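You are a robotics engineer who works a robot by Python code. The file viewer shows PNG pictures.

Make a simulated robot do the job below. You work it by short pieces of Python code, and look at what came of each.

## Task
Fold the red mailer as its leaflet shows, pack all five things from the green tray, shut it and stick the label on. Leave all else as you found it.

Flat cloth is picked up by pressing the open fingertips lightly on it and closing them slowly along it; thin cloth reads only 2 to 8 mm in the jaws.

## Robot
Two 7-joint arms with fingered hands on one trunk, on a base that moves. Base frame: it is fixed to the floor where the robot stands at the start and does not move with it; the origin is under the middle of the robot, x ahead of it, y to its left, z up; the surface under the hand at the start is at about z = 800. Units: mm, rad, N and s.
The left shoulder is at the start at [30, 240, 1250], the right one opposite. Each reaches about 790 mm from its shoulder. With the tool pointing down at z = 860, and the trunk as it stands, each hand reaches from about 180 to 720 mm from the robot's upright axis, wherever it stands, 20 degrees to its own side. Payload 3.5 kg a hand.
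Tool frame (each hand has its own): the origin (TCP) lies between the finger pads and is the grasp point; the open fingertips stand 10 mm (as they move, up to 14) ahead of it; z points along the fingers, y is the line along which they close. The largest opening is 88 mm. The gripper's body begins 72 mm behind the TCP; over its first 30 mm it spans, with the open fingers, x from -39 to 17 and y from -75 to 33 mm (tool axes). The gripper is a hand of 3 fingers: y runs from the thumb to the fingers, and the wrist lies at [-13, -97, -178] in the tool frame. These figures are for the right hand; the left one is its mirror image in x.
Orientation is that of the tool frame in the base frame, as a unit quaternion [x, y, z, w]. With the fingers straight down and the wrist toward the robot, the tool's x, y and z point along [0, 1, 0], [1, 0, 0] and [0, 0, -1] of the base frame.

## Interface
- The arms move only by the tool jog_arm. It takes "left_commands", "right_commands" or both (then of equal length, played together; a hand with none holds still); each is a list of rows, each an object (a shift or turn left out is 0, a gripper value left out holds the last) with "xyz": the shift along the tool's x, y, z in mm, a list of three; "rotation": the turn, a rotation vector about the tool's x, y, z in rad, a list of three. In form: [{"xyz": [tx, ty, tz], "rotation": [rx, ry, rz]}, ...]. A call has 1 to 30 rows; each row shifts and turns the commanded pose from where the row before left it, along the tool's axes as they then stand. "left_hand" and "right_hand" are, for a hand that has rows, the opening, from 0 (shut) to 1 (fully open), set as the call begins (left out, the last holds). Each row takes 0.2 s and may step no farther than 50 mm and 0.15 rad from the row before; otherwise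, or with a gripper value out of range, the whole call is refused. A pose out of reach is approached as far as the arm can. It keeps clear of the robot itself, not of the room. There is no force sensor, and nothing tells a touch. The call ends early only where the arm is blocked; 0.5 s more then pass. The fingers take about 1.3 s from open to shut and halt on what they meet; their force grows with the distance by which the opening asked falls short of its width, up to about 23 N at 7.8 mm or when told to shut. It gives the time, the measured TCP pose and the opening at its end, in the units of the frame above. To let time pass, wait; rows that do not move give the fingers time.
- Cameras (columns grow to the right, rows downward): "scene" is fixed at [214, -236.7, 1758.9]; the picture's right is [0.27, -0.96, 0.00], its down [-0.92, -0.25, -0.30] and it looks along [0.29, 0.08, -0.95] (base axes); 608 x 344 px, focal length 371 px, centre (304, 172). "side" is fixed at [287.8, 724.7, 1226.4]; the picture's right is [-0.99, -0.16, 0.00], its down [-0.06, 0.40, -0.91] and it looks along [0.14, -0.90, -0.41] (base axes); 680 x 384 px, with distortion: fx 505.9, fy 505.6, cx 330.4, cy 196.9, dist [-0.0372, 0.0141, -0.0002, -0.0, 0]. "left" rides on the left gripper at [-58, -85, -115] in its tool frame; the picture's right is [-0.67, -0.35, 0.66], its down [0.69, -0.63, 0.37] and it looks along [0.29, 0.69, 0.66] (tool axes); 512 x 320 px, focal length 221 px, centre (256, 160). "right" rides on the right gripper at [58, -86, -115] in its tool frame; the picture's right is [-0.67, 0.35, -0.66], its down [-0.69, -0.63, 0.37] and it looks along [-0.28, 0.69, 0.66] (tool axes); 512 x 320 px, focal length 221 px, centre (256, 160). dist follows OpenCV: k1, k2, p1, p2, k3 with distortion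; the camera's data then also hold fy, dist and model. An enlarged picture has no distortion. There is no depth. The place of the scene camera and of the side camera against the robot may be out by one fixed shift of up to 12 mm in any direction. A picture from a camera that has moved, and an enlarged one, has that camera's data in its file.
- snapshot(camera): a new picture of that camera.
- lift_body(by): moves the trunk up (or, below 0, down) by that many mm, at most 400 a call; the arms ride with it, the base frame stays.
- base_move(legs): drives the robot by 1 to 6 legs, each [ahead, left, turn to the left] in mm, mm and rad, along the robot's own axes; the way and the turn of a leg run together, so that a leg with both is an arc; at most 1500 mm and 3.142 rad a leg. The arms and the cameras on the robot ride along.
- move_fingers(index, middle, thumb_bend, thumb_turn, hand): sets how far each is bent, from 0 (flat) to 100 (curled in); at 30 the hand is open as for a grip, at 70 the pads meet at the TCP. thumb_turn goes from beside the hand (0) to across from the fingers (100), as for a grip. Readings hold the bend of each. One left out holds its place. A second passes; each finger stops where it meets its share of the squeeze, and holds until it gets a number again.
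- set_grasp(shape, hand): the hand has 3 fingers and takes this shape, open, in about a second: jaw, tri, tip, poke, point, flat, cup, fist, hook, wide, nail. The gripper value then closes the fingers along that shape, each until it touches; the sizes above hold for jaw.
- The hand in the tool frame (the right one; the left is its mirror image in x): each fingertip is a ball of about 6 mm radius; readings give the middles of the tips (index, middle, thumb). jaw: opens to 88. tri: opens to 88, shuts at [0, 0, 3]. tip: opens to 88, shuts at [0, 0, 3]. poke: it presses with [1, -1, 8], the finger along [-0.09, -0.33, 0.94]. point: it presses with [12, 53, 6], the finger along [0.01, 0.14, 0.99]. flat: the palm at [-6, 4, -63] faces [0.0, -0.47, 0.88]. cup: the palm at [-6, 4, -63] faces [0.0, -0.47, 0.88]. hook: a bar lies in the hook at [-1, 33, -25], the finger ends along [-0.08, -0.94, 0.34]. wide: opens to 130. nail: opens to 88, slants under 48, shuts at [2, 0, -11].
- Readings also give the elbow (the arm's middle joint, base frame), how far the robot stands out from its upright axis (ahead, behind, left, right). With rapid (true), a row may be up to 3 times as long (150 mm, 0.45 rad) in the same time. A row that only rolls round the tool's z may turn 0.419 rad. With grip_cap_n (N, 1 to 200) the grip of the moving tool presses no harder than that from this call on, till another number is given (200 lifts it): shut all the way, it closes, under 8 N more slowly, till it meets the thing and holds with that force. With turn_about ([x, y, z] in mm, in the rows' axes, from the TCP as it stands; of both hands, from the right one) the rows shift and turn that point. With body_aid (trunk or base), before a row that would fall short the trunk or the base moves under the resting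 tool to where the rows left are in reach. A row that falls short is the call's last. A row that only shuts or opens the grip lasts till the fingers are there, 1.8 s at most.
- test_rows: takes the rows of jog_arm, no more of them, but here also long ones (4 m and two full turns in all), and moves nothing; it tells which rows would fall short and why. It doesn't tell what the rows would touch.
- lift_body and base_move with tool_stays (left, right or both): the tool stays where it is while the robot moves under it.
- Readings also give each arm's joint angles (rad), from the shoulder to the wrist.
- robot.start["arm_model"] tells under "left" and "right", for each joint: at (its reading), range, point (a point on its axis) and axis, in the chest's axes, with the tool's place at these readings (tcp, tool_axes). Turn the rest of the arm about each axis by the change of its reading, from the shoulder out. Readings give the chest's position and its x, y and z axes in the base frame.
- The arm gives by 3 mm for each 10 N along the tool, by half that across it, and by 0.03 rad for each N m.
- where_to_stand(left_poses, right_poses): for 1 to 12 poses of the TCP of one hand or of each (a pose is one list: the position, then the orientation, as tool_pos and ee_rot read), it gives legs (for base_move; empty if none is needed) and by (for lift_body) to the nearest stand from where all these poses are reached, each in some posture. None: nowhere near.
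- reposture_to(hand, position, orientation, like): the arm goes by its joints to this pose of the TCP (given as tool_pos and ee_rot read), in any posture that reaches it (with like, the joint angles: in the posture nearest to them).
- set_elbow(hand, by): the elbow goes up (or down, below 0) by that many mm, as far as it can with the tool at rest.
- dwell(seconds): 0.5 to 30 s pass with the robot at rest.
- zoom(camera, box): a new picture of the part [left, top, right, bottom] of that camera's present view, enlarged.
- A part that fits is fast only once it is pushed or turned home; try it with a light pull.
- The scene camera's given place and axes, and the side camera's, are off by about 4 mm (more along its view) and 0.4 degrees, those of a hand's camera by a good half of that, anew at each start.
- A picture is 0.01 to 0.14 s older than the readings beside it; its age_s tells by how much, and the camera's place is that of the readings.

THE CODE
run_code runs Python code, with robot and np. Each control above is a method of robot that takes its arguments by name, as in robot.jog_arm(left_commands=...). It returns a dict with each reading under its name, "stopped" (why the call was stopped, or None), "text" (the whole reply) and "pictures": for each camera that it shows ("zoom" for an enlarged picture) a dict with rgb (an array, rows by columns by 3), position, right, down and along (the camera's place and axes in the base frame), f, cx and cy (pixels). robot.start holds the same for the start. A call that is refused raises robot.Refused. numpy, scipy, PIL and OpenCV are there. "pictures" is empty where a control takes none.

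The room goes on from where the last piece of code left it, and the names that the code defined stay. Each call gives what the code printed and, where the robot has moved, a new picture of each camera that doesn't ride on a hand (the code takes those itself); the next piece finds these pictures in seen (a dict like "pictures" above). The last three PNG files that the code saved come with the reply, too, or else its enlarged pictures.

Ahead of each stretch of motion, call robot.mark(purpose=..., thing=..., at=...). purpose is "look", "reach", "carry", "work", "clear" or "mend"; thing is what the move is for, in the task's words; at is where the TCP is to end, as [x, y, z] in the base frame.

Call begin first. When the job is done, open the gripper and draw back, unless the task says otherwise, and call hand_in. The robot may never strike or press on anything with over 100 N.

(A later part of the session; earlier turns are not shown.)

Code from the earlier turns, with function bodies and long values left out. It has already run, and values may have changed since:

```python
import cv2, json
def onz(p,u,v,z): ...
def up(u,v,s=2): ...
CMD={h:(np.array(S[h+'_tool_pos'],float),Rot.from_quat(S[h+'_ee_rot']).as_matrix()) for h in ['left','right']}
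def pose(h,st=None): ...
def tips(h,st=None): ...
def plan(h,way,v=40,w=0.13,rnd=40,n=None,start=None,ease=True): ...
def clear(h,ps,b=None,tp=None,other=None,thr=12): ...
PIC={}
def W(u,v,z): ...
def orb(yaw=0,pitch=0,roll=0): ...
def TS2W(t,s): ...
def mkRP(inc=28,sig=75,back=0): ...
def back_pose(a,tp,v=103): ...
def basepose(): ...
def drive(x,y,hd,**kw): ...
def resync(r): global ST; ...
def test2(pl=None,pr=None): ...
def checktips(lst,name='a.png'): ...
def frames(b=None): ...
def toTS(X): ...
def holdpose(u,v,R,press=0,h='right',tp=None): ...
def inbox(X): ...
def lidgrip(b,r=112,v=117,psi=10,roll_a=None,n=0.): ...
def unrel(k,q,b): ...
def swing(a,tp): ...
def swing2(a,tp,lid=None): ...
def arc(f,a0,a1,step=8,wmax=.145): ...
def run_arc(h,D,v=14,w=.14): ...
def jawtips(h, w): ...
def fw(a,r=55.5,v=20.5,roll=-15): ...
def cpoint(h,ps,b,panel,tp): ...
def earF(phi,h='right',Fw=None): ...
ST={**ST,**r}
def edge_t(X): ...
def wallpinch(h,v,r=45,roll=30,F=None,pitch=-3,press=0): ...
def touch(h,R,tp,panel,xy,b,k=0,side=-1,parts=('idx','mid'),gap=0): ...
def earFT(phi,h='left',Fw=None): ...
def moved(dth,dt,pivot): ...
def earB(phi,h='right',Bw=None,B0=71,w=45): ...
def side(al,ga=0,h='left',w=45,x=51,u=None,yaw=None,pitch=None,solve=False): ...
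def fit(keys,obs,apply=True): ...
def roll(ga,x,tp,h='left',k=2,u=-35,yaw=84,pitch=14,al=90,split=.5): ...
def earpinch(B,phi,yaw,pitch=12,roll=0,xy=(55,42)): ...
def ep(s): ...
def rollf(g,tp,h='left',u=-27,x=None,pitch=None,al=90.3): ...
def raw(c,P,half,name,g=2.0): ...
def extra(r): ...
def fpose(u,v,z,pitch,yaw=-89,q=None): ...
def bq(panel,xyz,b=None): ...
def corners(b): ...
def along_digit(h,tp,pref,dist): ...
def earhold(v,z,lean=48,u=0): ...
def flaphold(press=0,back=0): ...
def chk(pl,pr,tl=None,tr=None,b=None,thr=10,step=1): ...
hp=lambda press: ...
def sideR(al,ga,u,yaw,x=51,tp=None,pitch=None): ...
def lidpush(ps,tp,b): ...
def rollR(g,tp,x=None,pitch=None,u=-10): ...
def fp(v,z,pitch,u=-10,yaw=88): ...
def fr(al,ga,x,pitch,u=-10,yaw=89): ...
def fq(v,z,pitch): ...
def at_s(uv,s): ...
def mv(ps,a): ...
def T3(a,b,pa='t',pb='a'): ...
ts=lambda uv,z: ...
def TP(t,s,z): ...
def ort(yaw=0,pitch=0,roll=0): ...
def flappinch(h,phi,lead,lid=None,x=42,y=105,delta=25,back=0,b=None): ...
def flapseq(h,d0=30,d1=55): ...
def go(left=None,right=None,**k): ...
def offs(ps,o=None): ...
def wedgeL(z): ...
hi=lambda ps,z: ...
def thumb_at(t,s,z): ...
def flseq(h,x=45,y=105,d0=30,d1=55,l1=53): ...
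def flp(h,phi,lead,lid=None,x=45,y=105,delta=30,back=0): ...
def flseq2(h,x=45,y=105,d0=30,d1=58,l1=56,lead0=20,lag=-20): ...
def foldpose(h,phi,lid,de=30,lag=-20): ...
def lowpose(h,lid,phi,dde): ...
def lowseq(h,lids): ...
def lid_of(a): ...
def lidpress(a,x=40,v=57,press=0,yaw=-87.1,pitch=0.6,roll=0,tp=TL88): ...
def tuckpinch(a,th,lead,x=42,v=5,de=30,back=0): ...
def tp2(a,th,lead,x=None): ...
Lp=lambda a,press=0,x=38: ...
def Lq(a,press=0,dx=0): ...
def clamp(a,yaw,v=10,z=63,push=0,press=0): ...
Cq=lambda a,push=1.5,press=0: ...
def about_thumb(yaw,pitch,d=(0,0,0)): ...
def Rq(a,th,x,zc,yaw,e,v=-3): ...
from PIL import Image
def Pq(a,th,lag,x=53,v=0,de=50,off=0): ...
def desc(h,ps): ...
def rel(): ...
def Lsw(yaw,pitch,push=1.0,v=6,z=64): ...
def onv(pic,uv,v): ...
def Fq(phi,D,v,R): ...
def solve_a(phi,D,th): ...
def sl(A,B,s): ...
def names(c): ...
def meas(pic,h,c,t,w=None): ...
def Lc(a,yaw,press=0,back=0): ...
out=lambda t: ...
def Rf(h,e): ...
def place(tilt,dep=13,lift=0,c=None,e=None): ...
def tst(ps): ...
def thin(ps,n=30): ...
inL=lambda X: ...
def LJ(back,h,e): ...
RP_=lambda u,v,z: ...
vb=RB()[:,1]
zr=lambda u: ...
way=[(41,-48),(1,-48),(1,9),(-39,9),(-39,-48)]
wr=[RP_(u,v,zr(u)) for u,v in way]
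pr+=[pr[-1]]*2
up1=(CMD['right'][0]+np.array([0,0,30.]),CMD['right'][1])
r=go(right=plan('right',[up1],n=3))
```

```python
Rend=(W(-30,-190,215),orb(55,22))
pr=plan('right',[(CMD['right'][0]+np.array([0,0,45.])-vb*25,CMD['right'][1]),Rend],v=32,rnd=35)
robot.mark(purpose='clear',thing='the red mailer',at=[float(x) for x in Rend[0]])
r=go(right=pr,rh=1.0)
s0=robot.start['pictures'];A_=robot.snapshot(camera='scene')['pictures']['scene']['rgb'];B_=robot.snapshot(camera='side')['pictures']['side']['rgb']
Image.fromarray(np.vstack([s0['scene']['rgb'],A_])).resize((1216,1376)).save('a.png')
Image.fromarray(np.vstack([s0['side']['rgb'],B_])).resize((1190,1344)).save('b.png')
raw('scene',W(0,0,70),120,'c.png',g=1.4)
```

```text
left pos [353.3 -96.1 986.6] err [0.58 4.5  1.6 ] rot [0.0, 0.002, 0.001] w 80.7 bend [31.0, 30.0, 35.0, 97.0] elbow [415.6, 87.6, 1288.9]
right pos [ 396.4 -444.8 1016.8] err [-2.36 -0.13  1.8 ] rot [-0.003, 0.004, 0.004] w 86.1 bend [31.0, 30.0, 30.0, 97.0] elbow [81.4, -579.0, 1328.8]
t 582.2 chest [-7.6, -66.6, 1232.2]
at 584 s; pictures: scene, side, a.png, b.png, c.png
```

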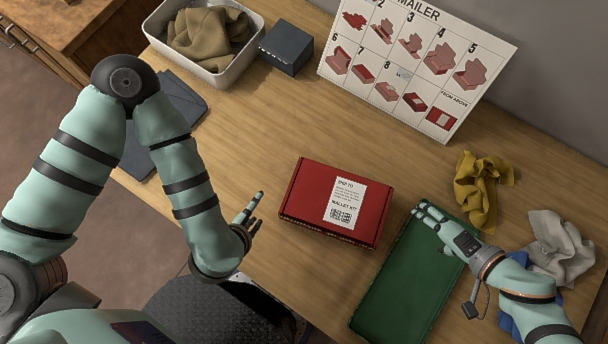

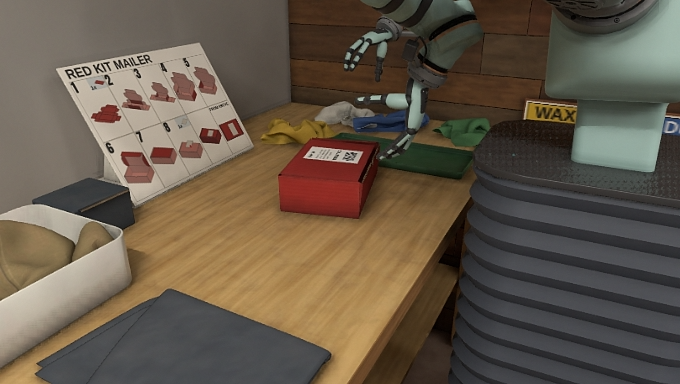

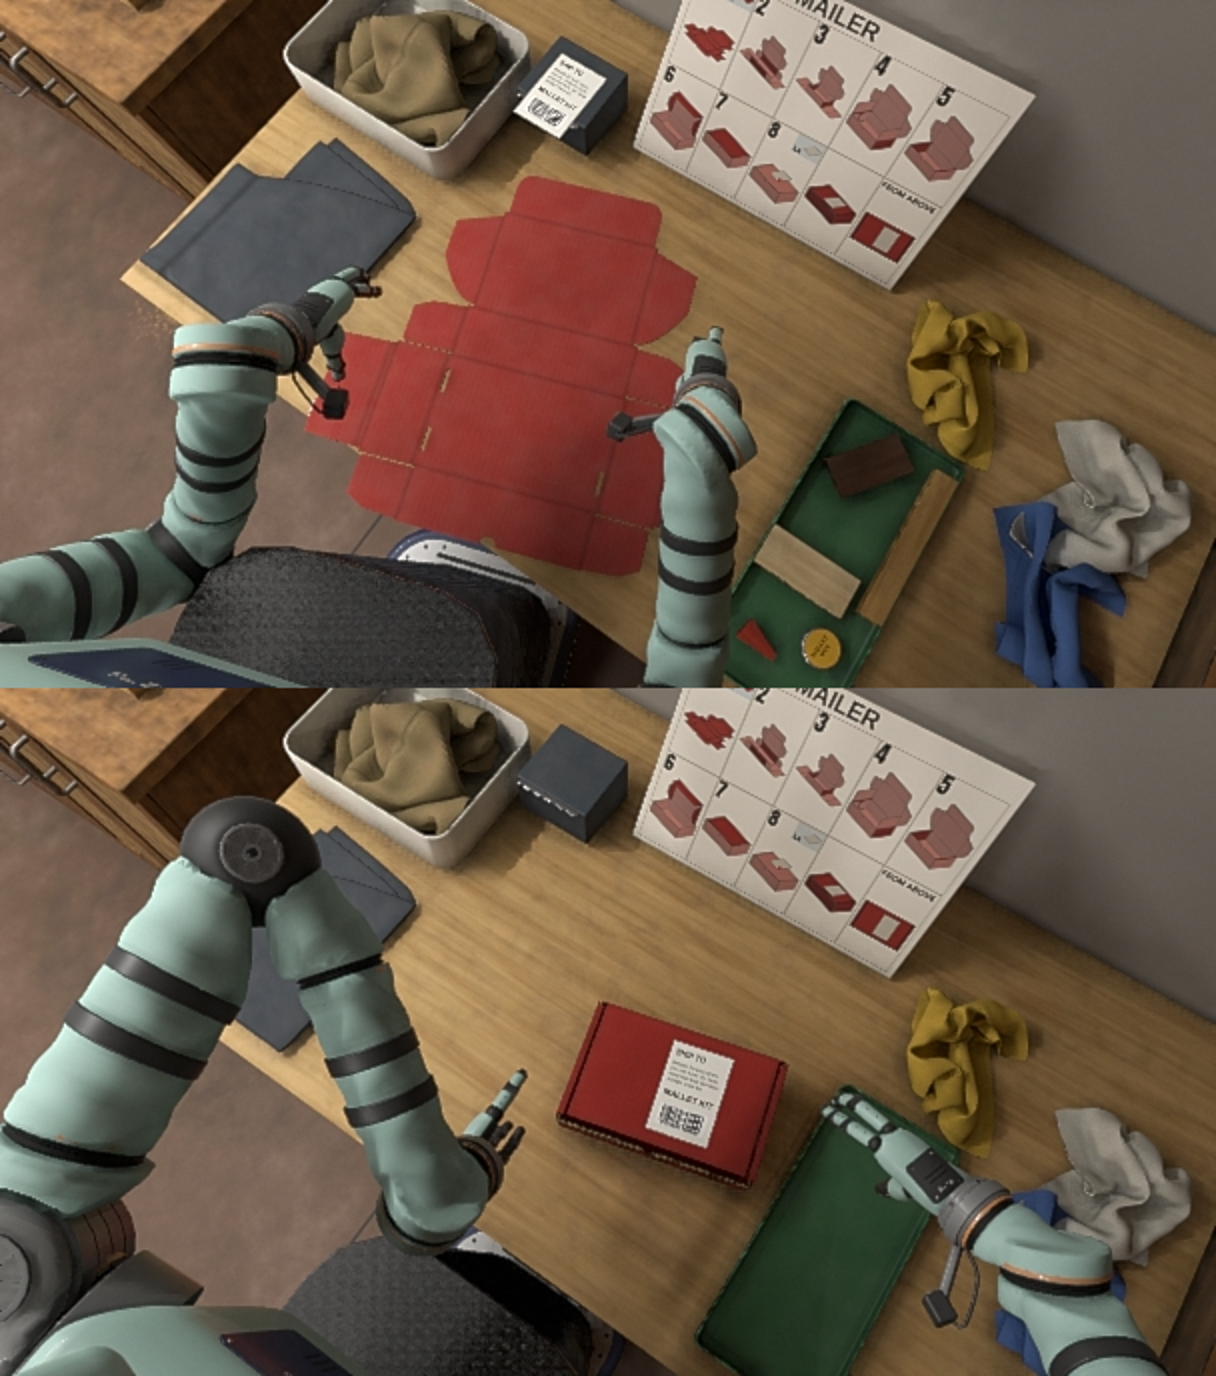

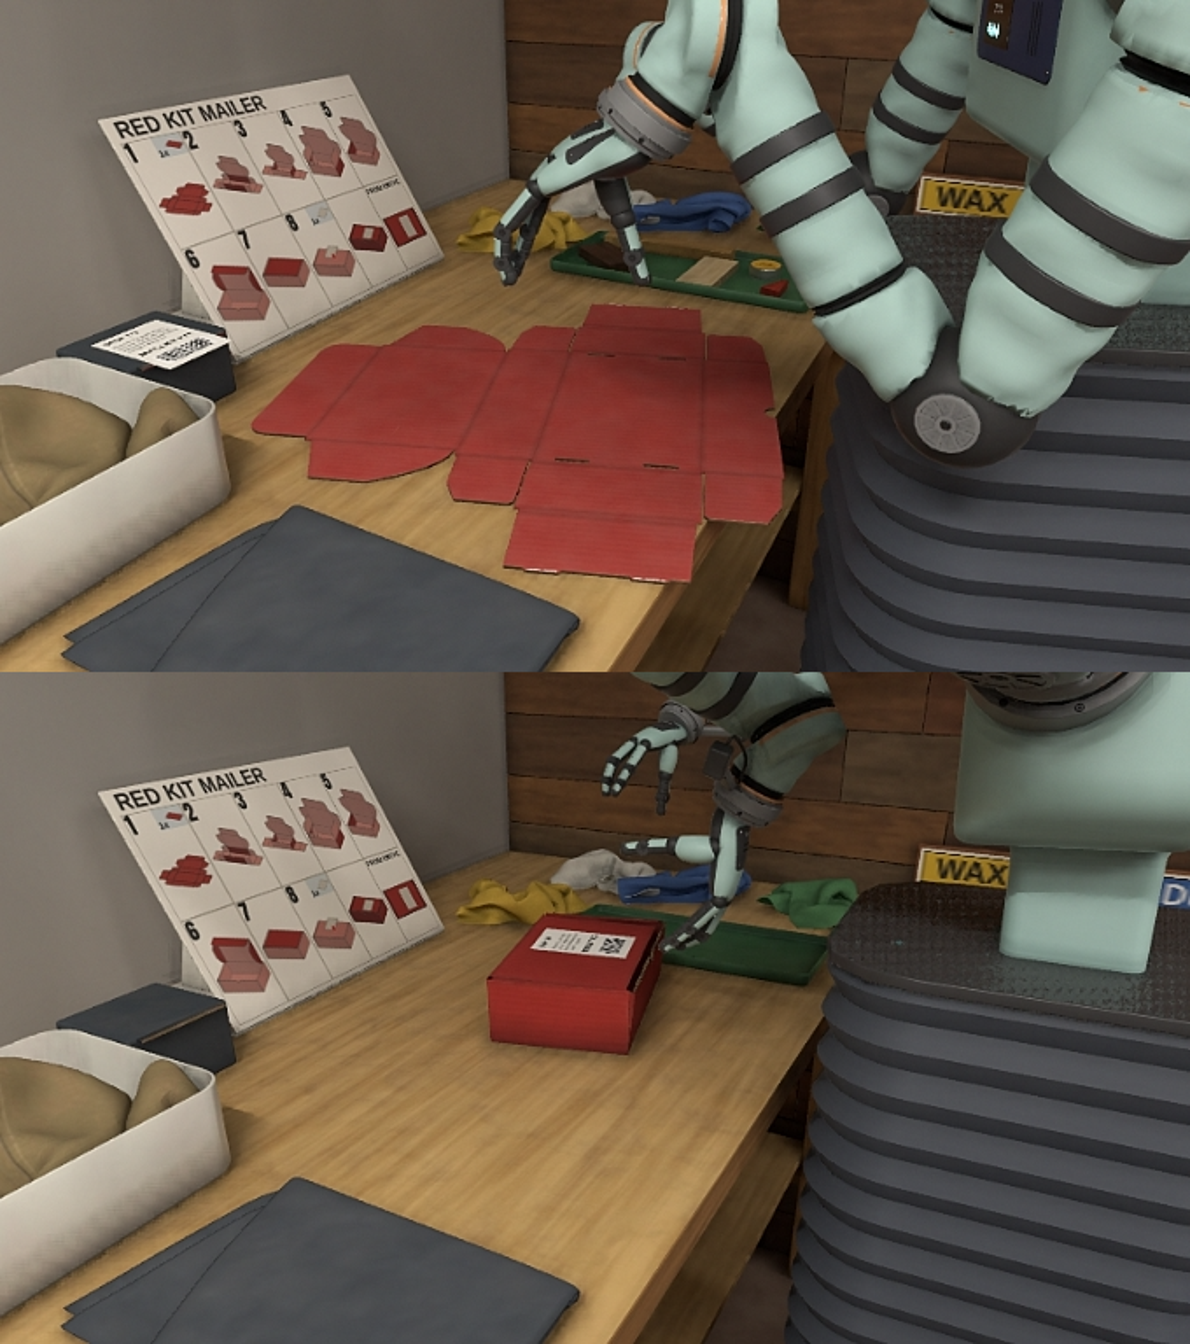

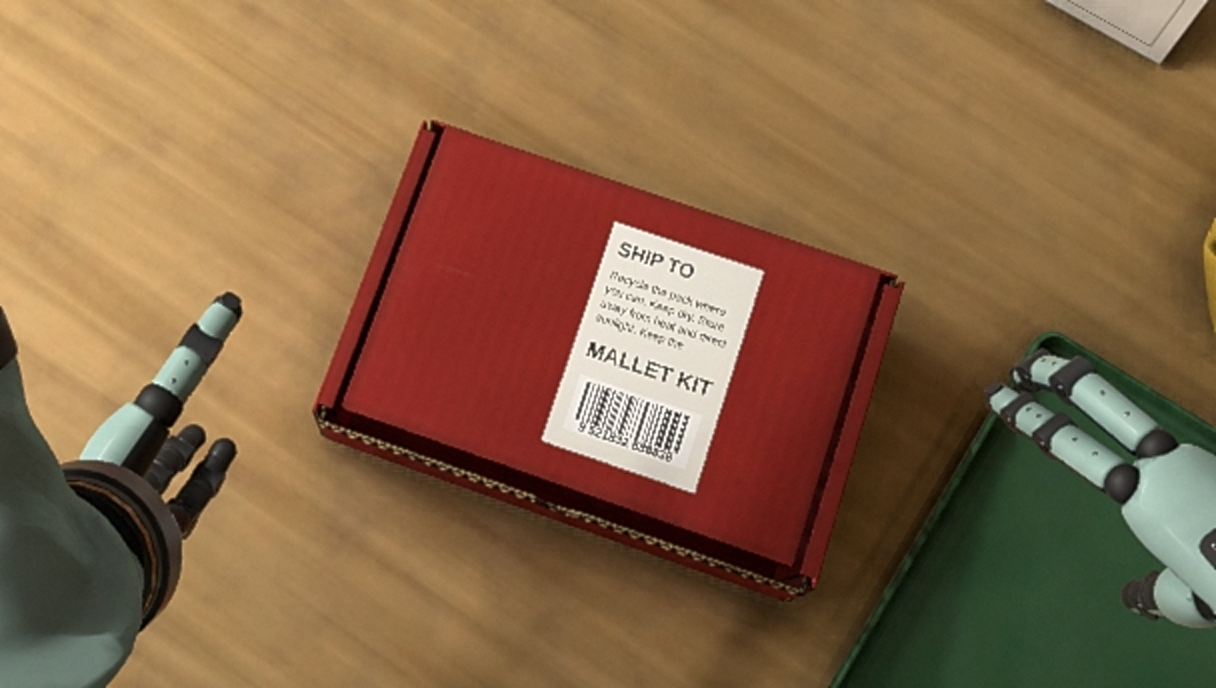

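```python
for uv in[(614,221),(765,270),(696,494),(541,440)]: print(np.round(inbox(onz(PIC['c'],*up(*uv),874.5)),1))
p1_=raw('side',W(0,60,70),75,'a.png',g=1.5)['rgb'].astype(float)
robot.dwell(seconds=8)
p2_=raw('side',W(0,60,70),75,'b.png',g=1.5)['rgb'].astype(float)
g_=lambda x:cv2.GaussianBlur(x.mean(2).astype(np.float32),(0,0),1)
print('shift of the lid region, px',cv2.phaseCorrelate(g_(p1_)[90:260,150:520],g_(p2_)[90:260,150:520]))
print(clear('left',pose('left'),thr=90),'|',clear('right',pose('right'),thr=90))
```

```text
[59.7 18.4 74.5]
[ 60.5 -59.   74.5]
[-55.6 -59.6  74.5]
[-55.6  17.5  74.5]
shift of the lid region, px ((0.49214410060491787, -0.002808212857729586), 0.9974849897525928)
F:mid3 72.7; lid:mid3 81.3; tuck:mid3 83.7; flL:mid3 85.7; eFL:mid3 74.5; oL:mid3 73.2; sL:mid3 74.6; iL:mid3 77.2; COLUMN:palm 86.0 |
at 596 s; pictures: scene, side, a.png, b.png
```

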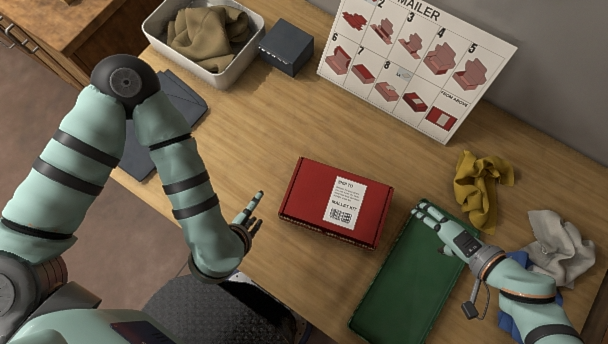

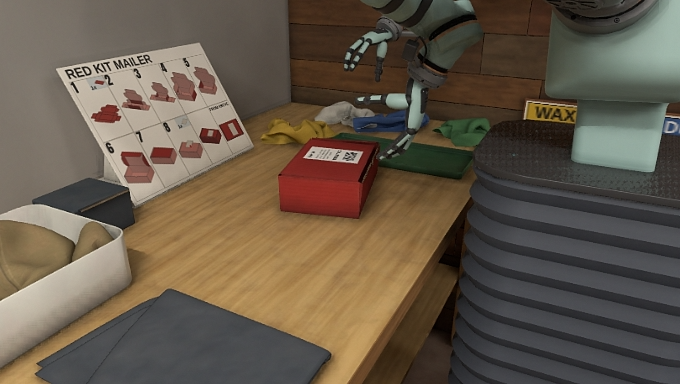

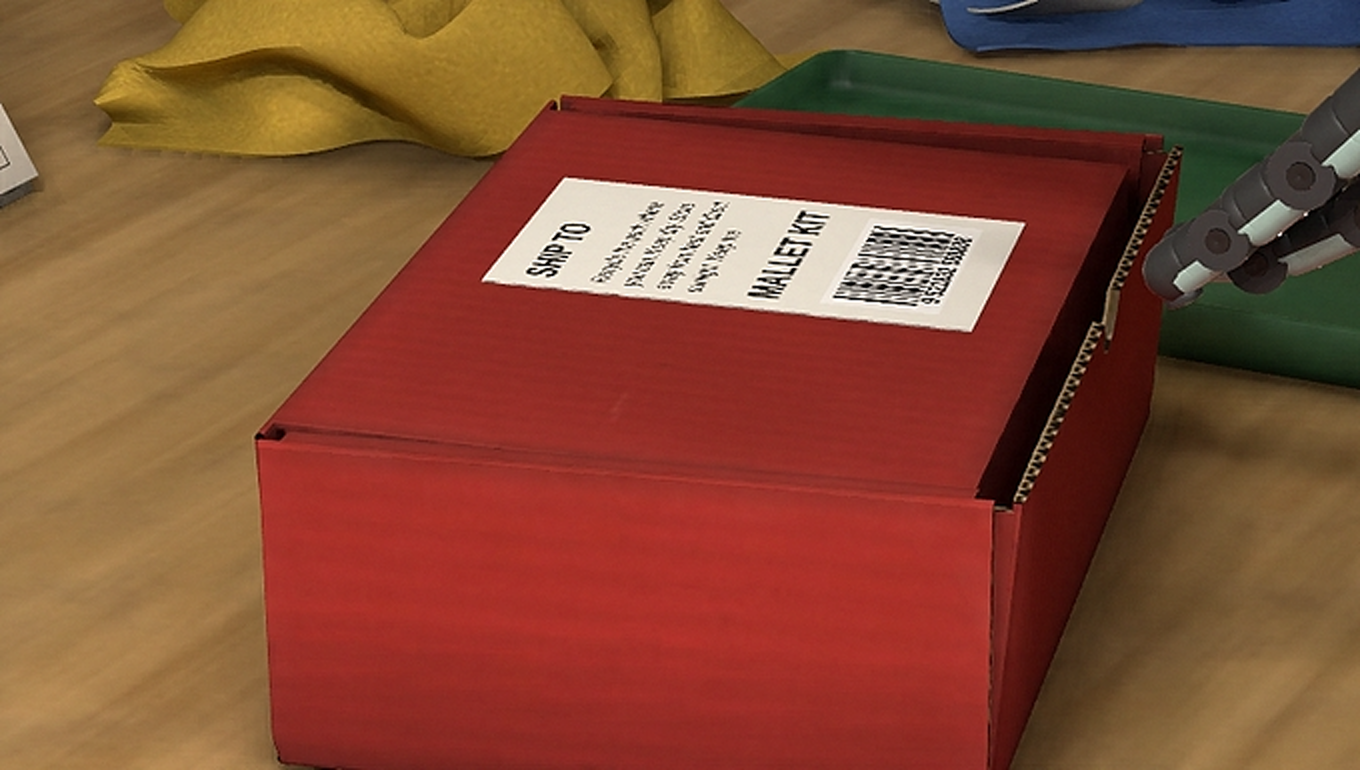

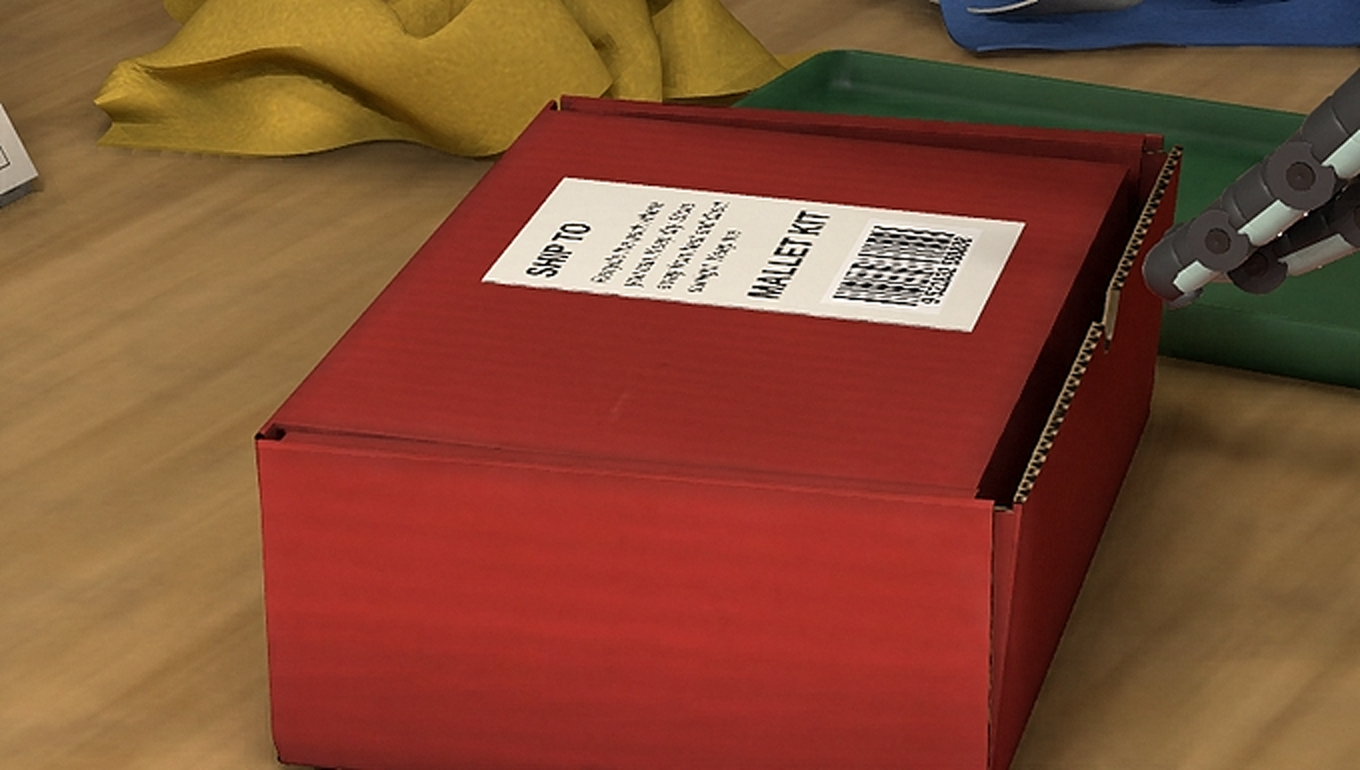

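Request:
hand_in()

```text
Handed in.
```

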